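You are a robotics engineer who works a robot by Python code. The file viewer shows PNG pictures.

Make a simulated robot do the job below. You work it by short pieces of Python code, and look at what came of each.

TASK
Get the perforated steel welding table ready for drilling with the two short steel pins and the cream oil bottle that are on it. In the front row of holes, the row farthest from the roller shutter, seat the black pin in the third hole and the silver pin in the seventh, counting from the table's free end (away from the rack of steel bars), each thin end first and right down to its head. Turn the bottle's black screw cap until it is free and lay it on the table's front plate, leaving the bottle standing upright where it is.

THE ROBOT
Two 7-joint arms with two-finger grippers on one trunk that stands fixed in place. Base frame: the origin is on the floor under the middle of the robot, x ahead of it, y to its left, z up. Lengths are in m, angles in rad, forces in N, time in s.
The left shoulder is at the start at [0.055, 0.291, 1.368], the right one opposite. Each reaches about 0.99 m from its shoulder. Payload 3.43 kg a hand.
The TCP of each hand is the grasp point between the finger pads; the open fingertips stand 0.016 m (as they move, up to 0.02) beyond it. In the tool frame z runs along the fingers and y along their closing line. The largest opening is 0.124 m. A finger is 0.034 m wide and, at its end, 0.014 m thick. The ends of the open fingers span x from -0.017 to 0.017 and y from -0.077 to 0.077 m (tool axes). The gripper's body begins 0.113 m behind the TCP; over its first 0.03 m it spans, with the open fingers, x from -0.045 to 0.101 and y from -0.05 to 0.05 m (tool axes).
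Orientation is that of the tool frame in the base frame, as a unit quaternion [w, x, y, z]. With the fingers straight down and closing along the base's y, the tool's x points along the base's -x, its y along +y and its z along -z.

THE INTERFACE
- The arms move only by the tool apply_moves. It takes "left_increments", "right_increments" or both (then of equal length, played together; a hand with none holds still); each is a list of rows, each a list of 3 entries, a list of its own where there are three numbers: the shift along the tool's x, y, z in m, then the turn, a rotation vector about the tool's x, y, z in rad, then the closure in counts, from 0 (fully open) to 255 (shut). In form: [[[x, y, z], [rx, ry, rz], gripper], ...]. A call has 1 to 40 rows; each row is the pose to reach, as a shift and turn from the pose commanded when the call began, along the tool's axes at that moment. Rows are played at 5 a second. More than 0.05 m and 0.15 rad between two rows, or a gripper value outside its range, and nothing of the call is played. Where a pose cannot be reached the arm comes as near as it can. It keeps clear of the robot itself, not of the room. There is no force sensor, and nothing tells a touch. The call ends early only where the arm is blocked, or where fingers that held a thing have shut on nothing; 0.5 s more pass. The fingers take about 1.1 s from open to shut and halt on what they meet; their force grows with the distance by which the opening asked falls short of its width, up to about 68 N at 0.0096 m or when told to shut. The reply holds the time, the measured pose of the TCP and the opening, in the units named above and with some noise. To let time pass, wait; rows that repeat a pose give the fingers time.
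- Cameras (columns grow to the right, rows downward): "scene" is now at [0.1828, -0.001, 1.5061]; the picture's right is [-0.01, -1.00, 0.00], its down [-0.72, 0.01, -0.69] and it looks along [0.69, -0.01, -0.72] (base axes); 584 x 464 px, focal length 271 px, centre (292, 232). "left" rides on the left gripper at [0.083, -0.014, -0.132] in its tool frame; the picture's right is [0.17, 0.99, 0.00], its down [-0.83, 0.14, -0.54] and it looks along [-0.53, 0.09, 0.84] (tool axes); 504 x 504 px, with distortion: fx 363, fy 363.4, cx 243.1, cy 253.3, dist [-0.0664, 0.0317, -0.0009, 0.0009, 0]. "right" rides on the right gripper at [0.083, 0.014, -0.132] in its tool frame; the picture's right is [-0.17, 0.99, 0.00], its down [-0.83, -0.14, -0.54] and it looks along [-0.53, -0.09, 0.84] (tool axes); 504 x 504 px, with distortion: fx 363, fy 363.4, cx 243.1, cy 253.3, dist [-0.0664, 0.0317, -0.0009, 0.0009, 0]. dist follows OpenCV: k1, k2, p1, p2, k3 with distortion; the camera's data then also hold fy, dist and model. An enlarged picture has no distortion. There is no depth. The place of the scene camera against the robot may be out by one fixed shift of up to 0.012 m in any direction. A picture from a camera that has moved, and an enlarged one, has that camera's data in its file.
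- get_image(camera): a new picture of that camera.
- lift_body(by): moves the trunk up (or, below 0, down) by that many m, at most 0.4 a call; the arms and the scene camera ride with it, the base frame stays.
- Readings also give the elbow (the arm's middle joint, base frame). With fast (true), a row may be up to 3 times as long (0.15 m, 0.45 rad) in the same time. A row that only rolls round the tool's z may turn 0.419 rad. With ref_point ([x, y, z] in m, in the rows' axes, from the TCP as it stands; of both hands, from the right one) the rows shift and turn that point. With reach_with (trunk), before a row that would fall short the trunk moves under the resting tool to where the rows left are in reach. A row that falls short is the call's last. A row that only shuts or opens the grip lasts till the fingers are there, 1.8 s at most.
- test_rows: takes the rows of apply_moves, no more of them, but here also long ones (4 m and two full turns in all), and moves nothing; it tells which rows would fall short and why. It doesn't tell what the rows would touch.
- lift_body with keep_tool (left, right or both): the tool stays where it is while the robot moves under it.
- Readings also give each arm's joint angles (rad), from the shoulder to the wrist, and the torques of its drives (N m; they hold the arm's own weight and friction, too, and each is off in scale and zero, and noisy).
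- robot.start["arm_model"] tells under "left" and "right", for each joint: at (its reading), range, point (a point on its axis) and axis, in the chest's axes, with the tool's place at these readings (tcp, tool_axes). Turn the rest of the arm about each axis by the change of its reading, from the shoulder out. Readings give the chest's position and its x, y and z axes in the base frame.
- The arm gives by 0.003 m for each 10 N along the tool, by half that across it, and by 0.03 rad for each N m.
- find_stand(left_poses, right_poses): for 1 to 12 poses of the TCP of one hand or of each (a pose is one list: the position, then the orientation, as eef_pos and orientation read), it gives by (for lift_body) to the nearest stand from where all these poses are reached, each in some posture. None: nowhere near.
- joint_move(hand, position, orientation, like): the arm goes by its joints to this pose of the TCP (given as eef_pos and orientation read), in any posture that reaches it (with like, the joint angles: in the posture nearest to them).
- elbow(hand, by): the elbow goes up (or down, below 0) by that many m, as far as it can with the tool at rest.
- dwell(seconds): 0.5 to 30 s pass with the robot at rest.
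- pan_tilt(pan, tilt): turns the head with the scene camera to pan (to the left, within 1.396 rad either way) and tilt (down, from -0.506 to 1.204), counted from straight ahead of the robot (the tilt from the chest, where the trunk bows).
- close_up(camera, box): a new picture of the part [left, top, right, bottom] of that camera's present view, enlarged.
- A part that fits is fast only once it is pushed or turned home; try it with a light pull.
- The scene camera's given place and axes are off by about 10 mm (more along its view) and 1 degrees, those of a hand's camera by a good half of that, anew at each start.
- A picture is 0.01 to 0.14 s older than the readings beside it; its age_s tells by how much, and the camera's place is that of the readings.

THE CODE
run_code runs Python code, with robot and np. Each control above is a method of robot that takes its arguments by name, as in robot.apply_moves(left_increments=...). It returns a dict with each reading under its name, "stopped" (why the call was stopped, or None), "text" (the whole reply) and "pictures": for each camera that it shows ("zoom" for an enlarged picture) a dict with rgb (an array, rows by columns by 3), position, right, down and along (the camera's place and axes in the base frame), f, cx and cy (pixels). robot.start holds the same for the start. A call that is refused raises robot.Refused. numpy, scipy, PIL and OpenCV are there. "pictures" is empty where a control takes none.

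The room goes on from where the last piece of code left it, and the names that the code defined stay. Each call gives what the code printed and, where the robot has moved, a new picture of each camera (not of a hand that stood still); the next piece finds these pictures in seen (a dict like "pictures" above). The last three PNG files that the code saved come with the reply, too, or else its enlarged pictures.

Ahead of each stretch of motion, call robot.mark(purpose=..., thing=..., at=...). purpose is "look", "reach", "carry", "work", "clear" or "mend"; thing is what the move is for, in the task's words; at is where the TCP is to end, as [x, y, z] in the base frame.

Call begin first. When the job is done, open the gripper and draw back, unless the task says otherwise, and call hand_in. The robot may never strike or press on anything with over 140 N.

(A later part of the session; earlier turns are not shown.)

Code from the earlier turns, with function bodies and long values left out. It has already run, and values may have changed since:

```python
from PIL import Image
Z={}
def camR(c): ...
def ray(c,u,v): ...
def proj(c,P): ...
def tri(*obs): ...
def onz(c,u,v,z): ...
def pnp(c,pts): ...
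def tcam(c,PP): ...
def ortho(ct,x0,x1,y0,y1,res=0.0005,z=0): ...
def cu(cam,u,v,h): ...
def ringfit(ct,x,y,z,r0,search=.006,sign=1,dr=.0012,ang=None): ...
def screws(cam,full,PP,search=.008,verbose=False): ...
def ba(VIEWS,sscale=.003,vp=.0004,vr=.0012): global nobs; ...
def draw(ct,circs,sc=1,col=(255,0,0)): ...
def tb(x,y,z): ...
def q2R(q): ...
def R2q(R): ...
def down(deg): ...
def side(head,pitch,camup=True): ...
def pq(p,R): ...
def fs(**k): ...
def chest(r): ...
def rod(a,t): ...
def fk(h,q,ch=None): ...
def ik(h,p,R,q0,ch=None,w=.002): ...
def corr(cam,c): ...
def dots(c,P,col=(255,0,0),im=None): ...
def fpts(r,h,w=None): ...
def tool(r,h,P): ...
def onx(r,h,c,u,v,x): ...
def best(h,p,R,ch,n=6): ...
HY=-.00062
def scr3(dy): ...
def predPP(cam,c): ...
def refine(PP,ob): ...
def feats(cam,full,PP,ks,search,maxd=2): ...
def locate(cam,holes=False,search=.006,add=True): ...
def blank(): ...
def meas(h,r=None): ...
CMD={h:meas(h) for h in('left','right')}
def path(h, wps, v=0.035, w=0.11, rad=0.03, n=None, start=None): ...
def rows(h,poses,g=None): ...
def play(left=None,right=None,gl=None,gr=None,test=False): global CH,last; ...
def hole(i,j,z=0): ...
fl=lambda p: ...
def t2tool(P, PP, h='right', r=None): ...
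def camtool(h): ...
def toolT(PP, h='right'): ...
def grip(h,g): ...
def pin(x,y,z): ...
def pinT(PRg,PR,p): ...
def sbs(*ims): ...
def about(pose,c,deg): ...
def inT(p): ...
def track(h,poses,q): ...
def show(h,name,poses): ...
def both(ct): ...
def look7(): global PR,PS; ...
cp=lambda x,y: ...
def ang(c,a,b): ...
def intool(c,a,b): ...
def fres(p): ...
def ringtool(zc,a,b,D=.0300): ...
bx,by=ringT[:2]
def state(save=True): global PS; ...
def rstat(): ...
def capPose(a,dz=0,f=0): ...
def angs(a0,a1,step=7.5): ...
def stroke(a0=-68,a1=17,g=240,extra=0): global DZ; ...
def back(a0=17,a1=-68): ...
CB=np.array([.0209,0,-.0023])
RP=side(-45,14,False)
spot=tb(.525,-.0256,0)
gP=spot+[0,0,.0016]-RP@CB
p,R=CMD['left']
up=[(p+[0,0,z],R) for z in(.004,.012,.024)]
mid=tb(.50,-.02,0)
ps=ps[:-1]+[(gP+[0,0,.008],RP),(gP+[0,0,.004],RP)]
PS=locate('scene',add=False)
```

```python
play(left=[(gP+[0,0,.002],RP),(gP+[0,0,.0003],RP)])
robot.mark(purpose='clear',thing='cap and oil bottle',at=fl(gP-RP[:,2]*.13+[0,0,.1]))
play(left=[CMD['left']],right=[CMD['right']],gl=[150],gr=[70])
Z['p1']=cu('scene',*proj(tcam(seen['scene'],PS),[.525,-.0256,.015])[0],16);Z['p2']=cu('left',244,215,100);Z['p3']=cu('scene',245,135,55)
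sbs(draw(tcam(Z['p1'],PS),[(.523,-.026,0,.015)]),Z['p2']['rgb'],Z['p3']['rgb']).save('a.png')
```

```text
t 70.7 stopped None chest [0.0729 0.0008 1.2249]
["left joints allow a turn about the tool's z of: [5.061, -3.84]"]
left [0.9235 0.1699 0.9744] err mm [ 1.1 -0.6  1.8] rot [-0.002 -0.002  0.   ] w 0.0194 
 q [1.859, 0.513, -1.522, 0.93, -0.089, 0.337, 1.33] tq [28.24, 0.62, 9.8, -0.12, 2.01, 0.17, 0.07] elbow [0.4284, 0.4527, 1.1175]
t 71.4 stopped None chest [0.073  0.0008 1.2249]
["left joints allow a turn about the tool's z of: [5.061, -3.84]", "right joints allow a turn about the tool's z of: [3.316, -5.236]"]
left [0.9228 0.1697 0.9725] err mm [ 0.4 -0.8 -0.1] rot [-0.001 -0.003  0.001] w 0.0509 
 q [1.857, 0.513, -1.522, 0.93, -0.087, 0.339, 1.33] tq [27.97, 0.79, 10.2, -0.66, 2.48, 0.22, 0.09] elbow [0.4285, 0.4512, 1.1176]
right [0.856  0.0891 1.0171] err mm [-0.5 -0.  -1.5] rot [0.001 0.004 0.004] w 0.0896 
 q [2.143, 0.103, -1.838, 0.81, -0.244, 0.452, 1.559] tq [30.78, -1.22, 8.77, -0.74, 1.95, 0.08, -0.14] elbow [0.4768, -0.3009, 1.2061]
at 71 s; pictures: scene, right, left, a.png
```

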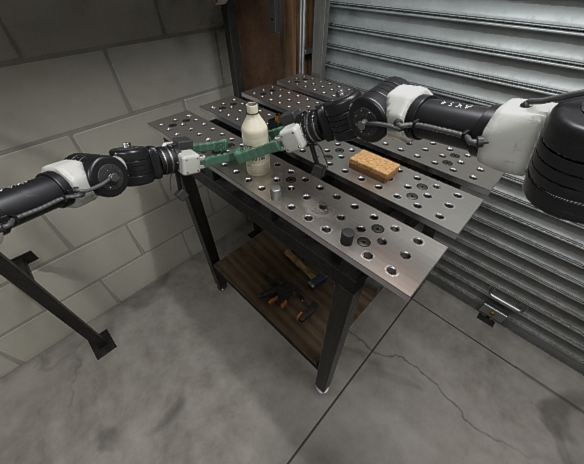

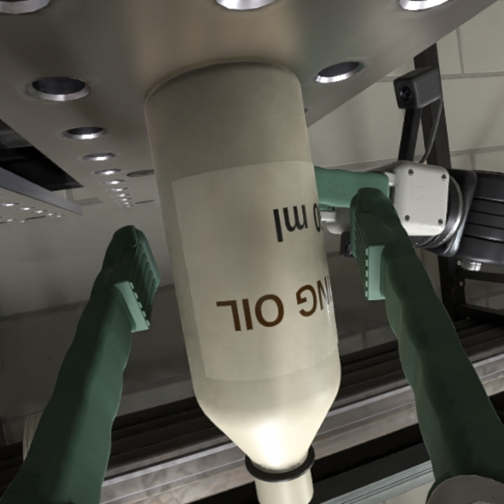

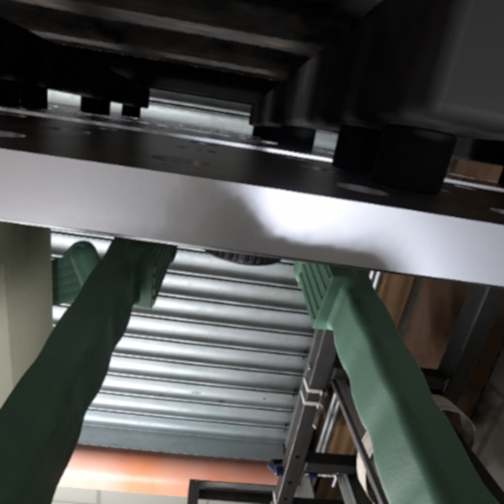

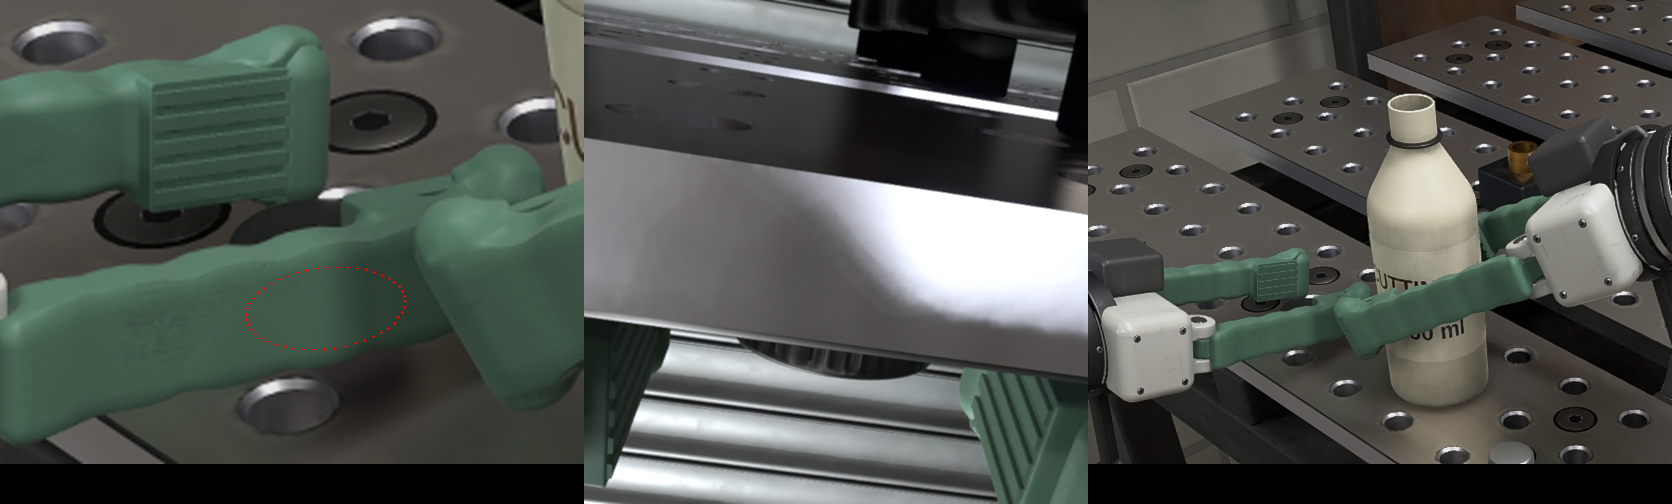

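```python
p,R=CMD['left'];q,Q=CMD['right']
pl=path('left',[(p+[0,0,.04]-R[:,2]*.01,R),(p-R[:,2]*.15+[0,0,.1],R)],n=9,rad=.02)
pr=path('right',[(q-Q[:,2]*.09,Q),(q-Q[:,2]*.17+[-.03,0,.08],Q)],n=9,rad=.02)
g1=np.interp(range(9),[2,7],[150,0]);g2=np.interp(range(9),[2,7],[70,0])
t=play(left=pl,right=pr,gl=g1,gr=g2,test=True)
if 'every row' in t['text']:
    robot.mark(purpose='clear',thing='cap and oil bottle',at=fl(pl[-1][0]))
    play(left=pl,right=pr,gl=g1,gr=g2)
    PS=locate('scene',add=False)
    ct=tcam(robot.get_image(camera='scene')['pictures']['scene'],PS)
    f=lambda P,h,c:draw(tcam(cu('scene',*proj(ct,P)[0],h),PS),c)
    sbs(f([.1,0,.014],18,pin(.1,HY,0)[:2]),f([.3,0,.014],18,pin(.3,HY,0)[:2]),f([.45,-.04,.07],50,[(.523,-.026,0,.015),(bx,by,.1511,.015),(bx,by,.005,.0305)])).save('a.png')
    Image.fromarray(robot.close_up(camera='scene',box=[185,90,455,305])['pictures']['zoom']['rgb']).resize((1168,928),Image.BICUBIC).save('b.png')
```

```text
every row is in reach
t 73.7 stopped None chest [0.0731 0.0008 1.2249]
["left joints allow a turn about the tool's z of: [4.887, -1.745]", "right joints allow a turn about the tool's z of: [1.745, -5.061]"]
left [0.8205 0.2708 1.1089] err mm [ 1.  -2.6 -0. ] rot [ 0.001 -0.006  0.002] w 0.124 
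 q [2.019, 0.974, -1.461, 1.508, -0.271, 0.229, 1.438] tq [22.05, 1.57, 13.12, -0.94, 2.44, 0.17, 0.03] elbow [0.3327, 0.5904, 1.1892]
right [ 0.7635 -0.0473  1.1746] err mm [ 1.   0.9 -1.2] rot [ 0.003  0.007 -0.007] w 0.1235 
 q [2.447, 0.6, -1.777, 1.48, -0.412, 0.361, 1.689] tq [25.07, -3.7, 11.91, -1.14, 2.15, 0.02, -0.2] elbow [0.4127, -0.4829, 1.31]
scene [0, 1, 2, 3, 4, 5, 6, 7, 9, 10, 11, 12, 13, 16, 17] err mm 0.044 0.087
at 74 s; pictures: scene, right, left, a.png, b.png
```

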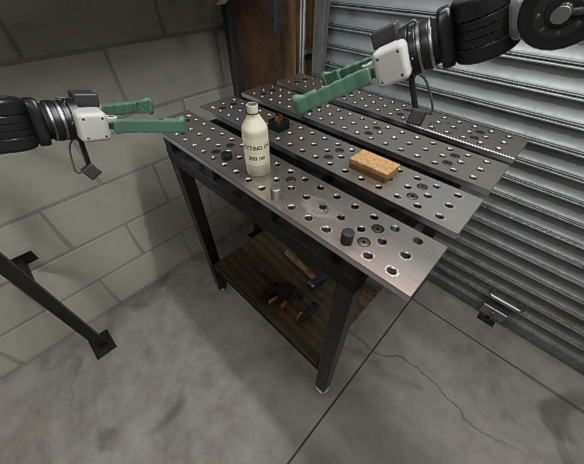

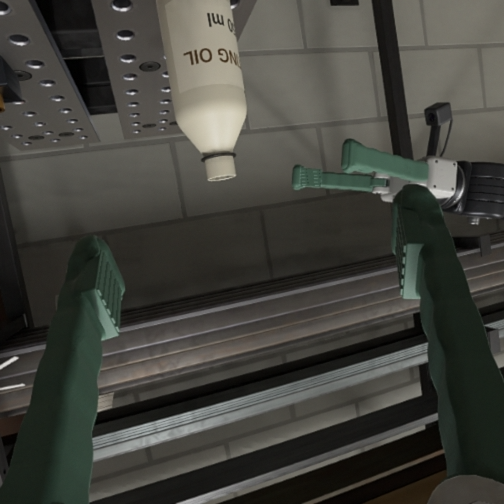

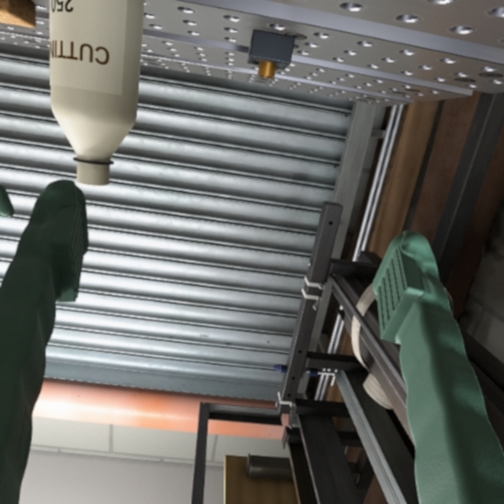

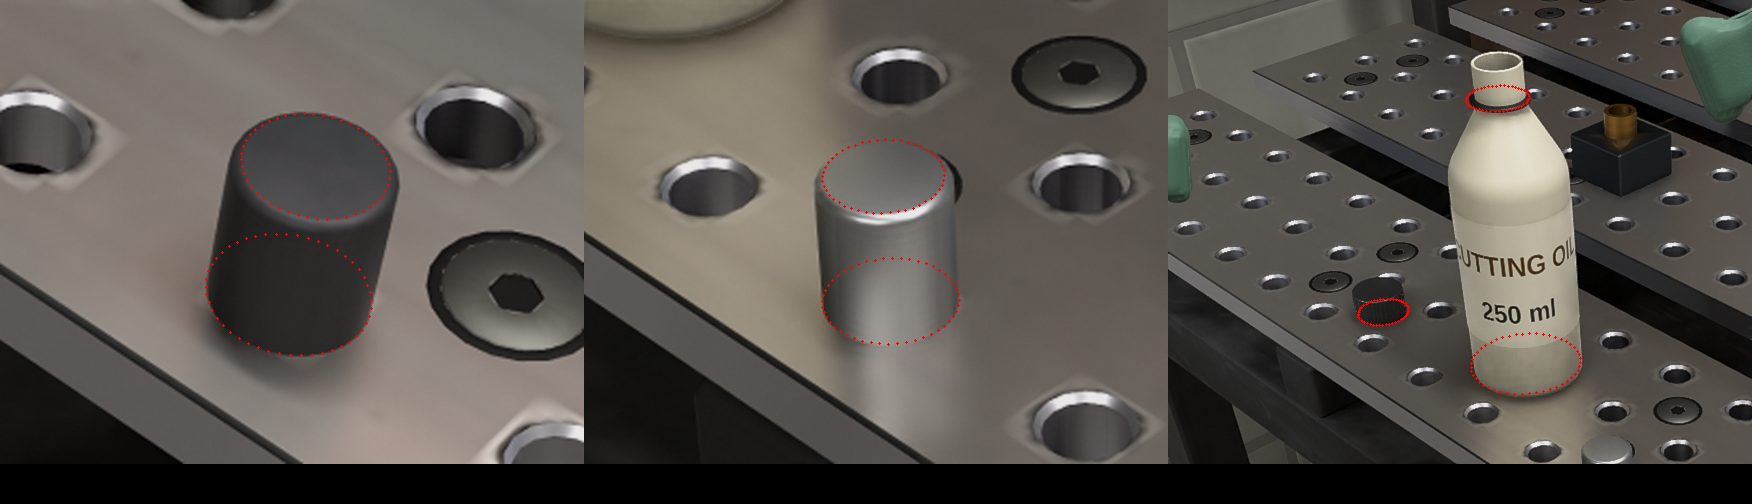

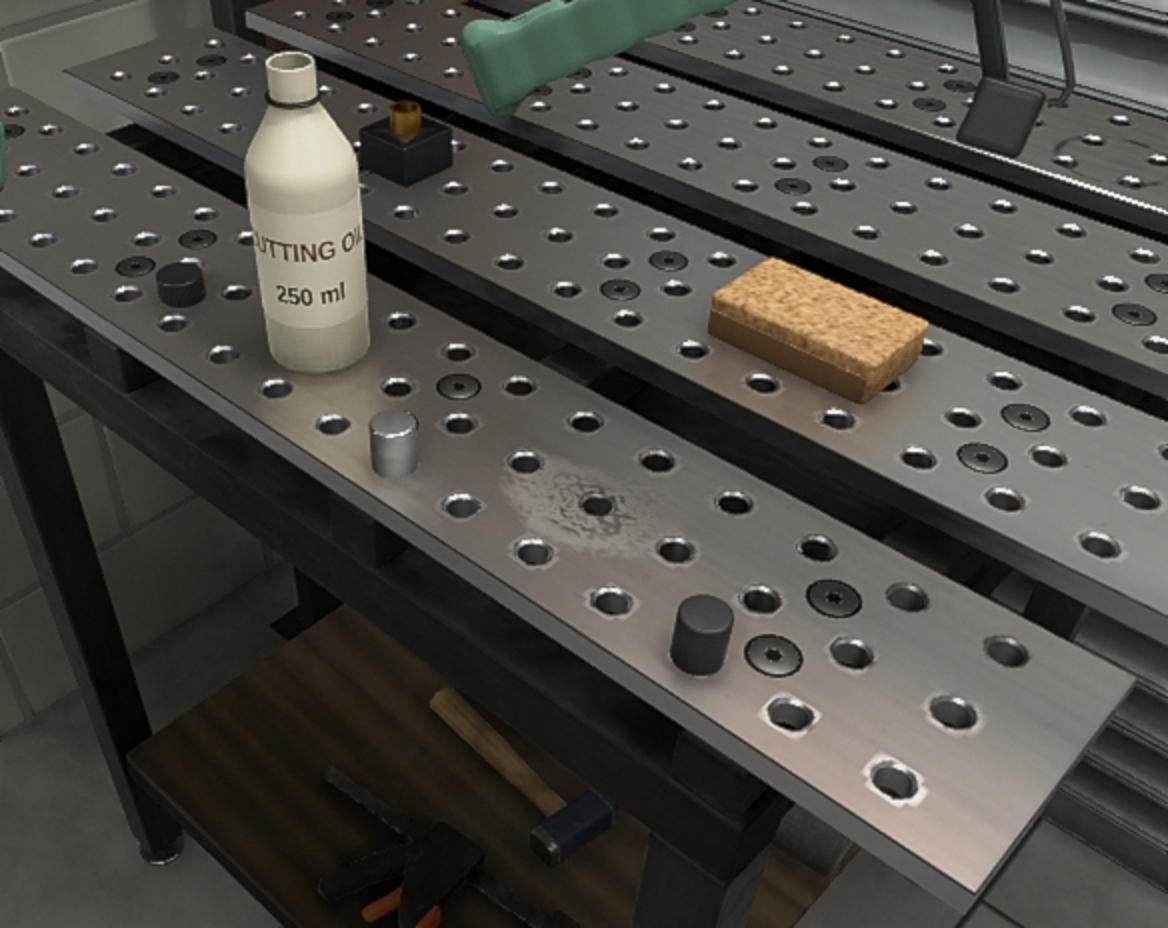

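Request:
hand_in()

```text
Handed in.
```

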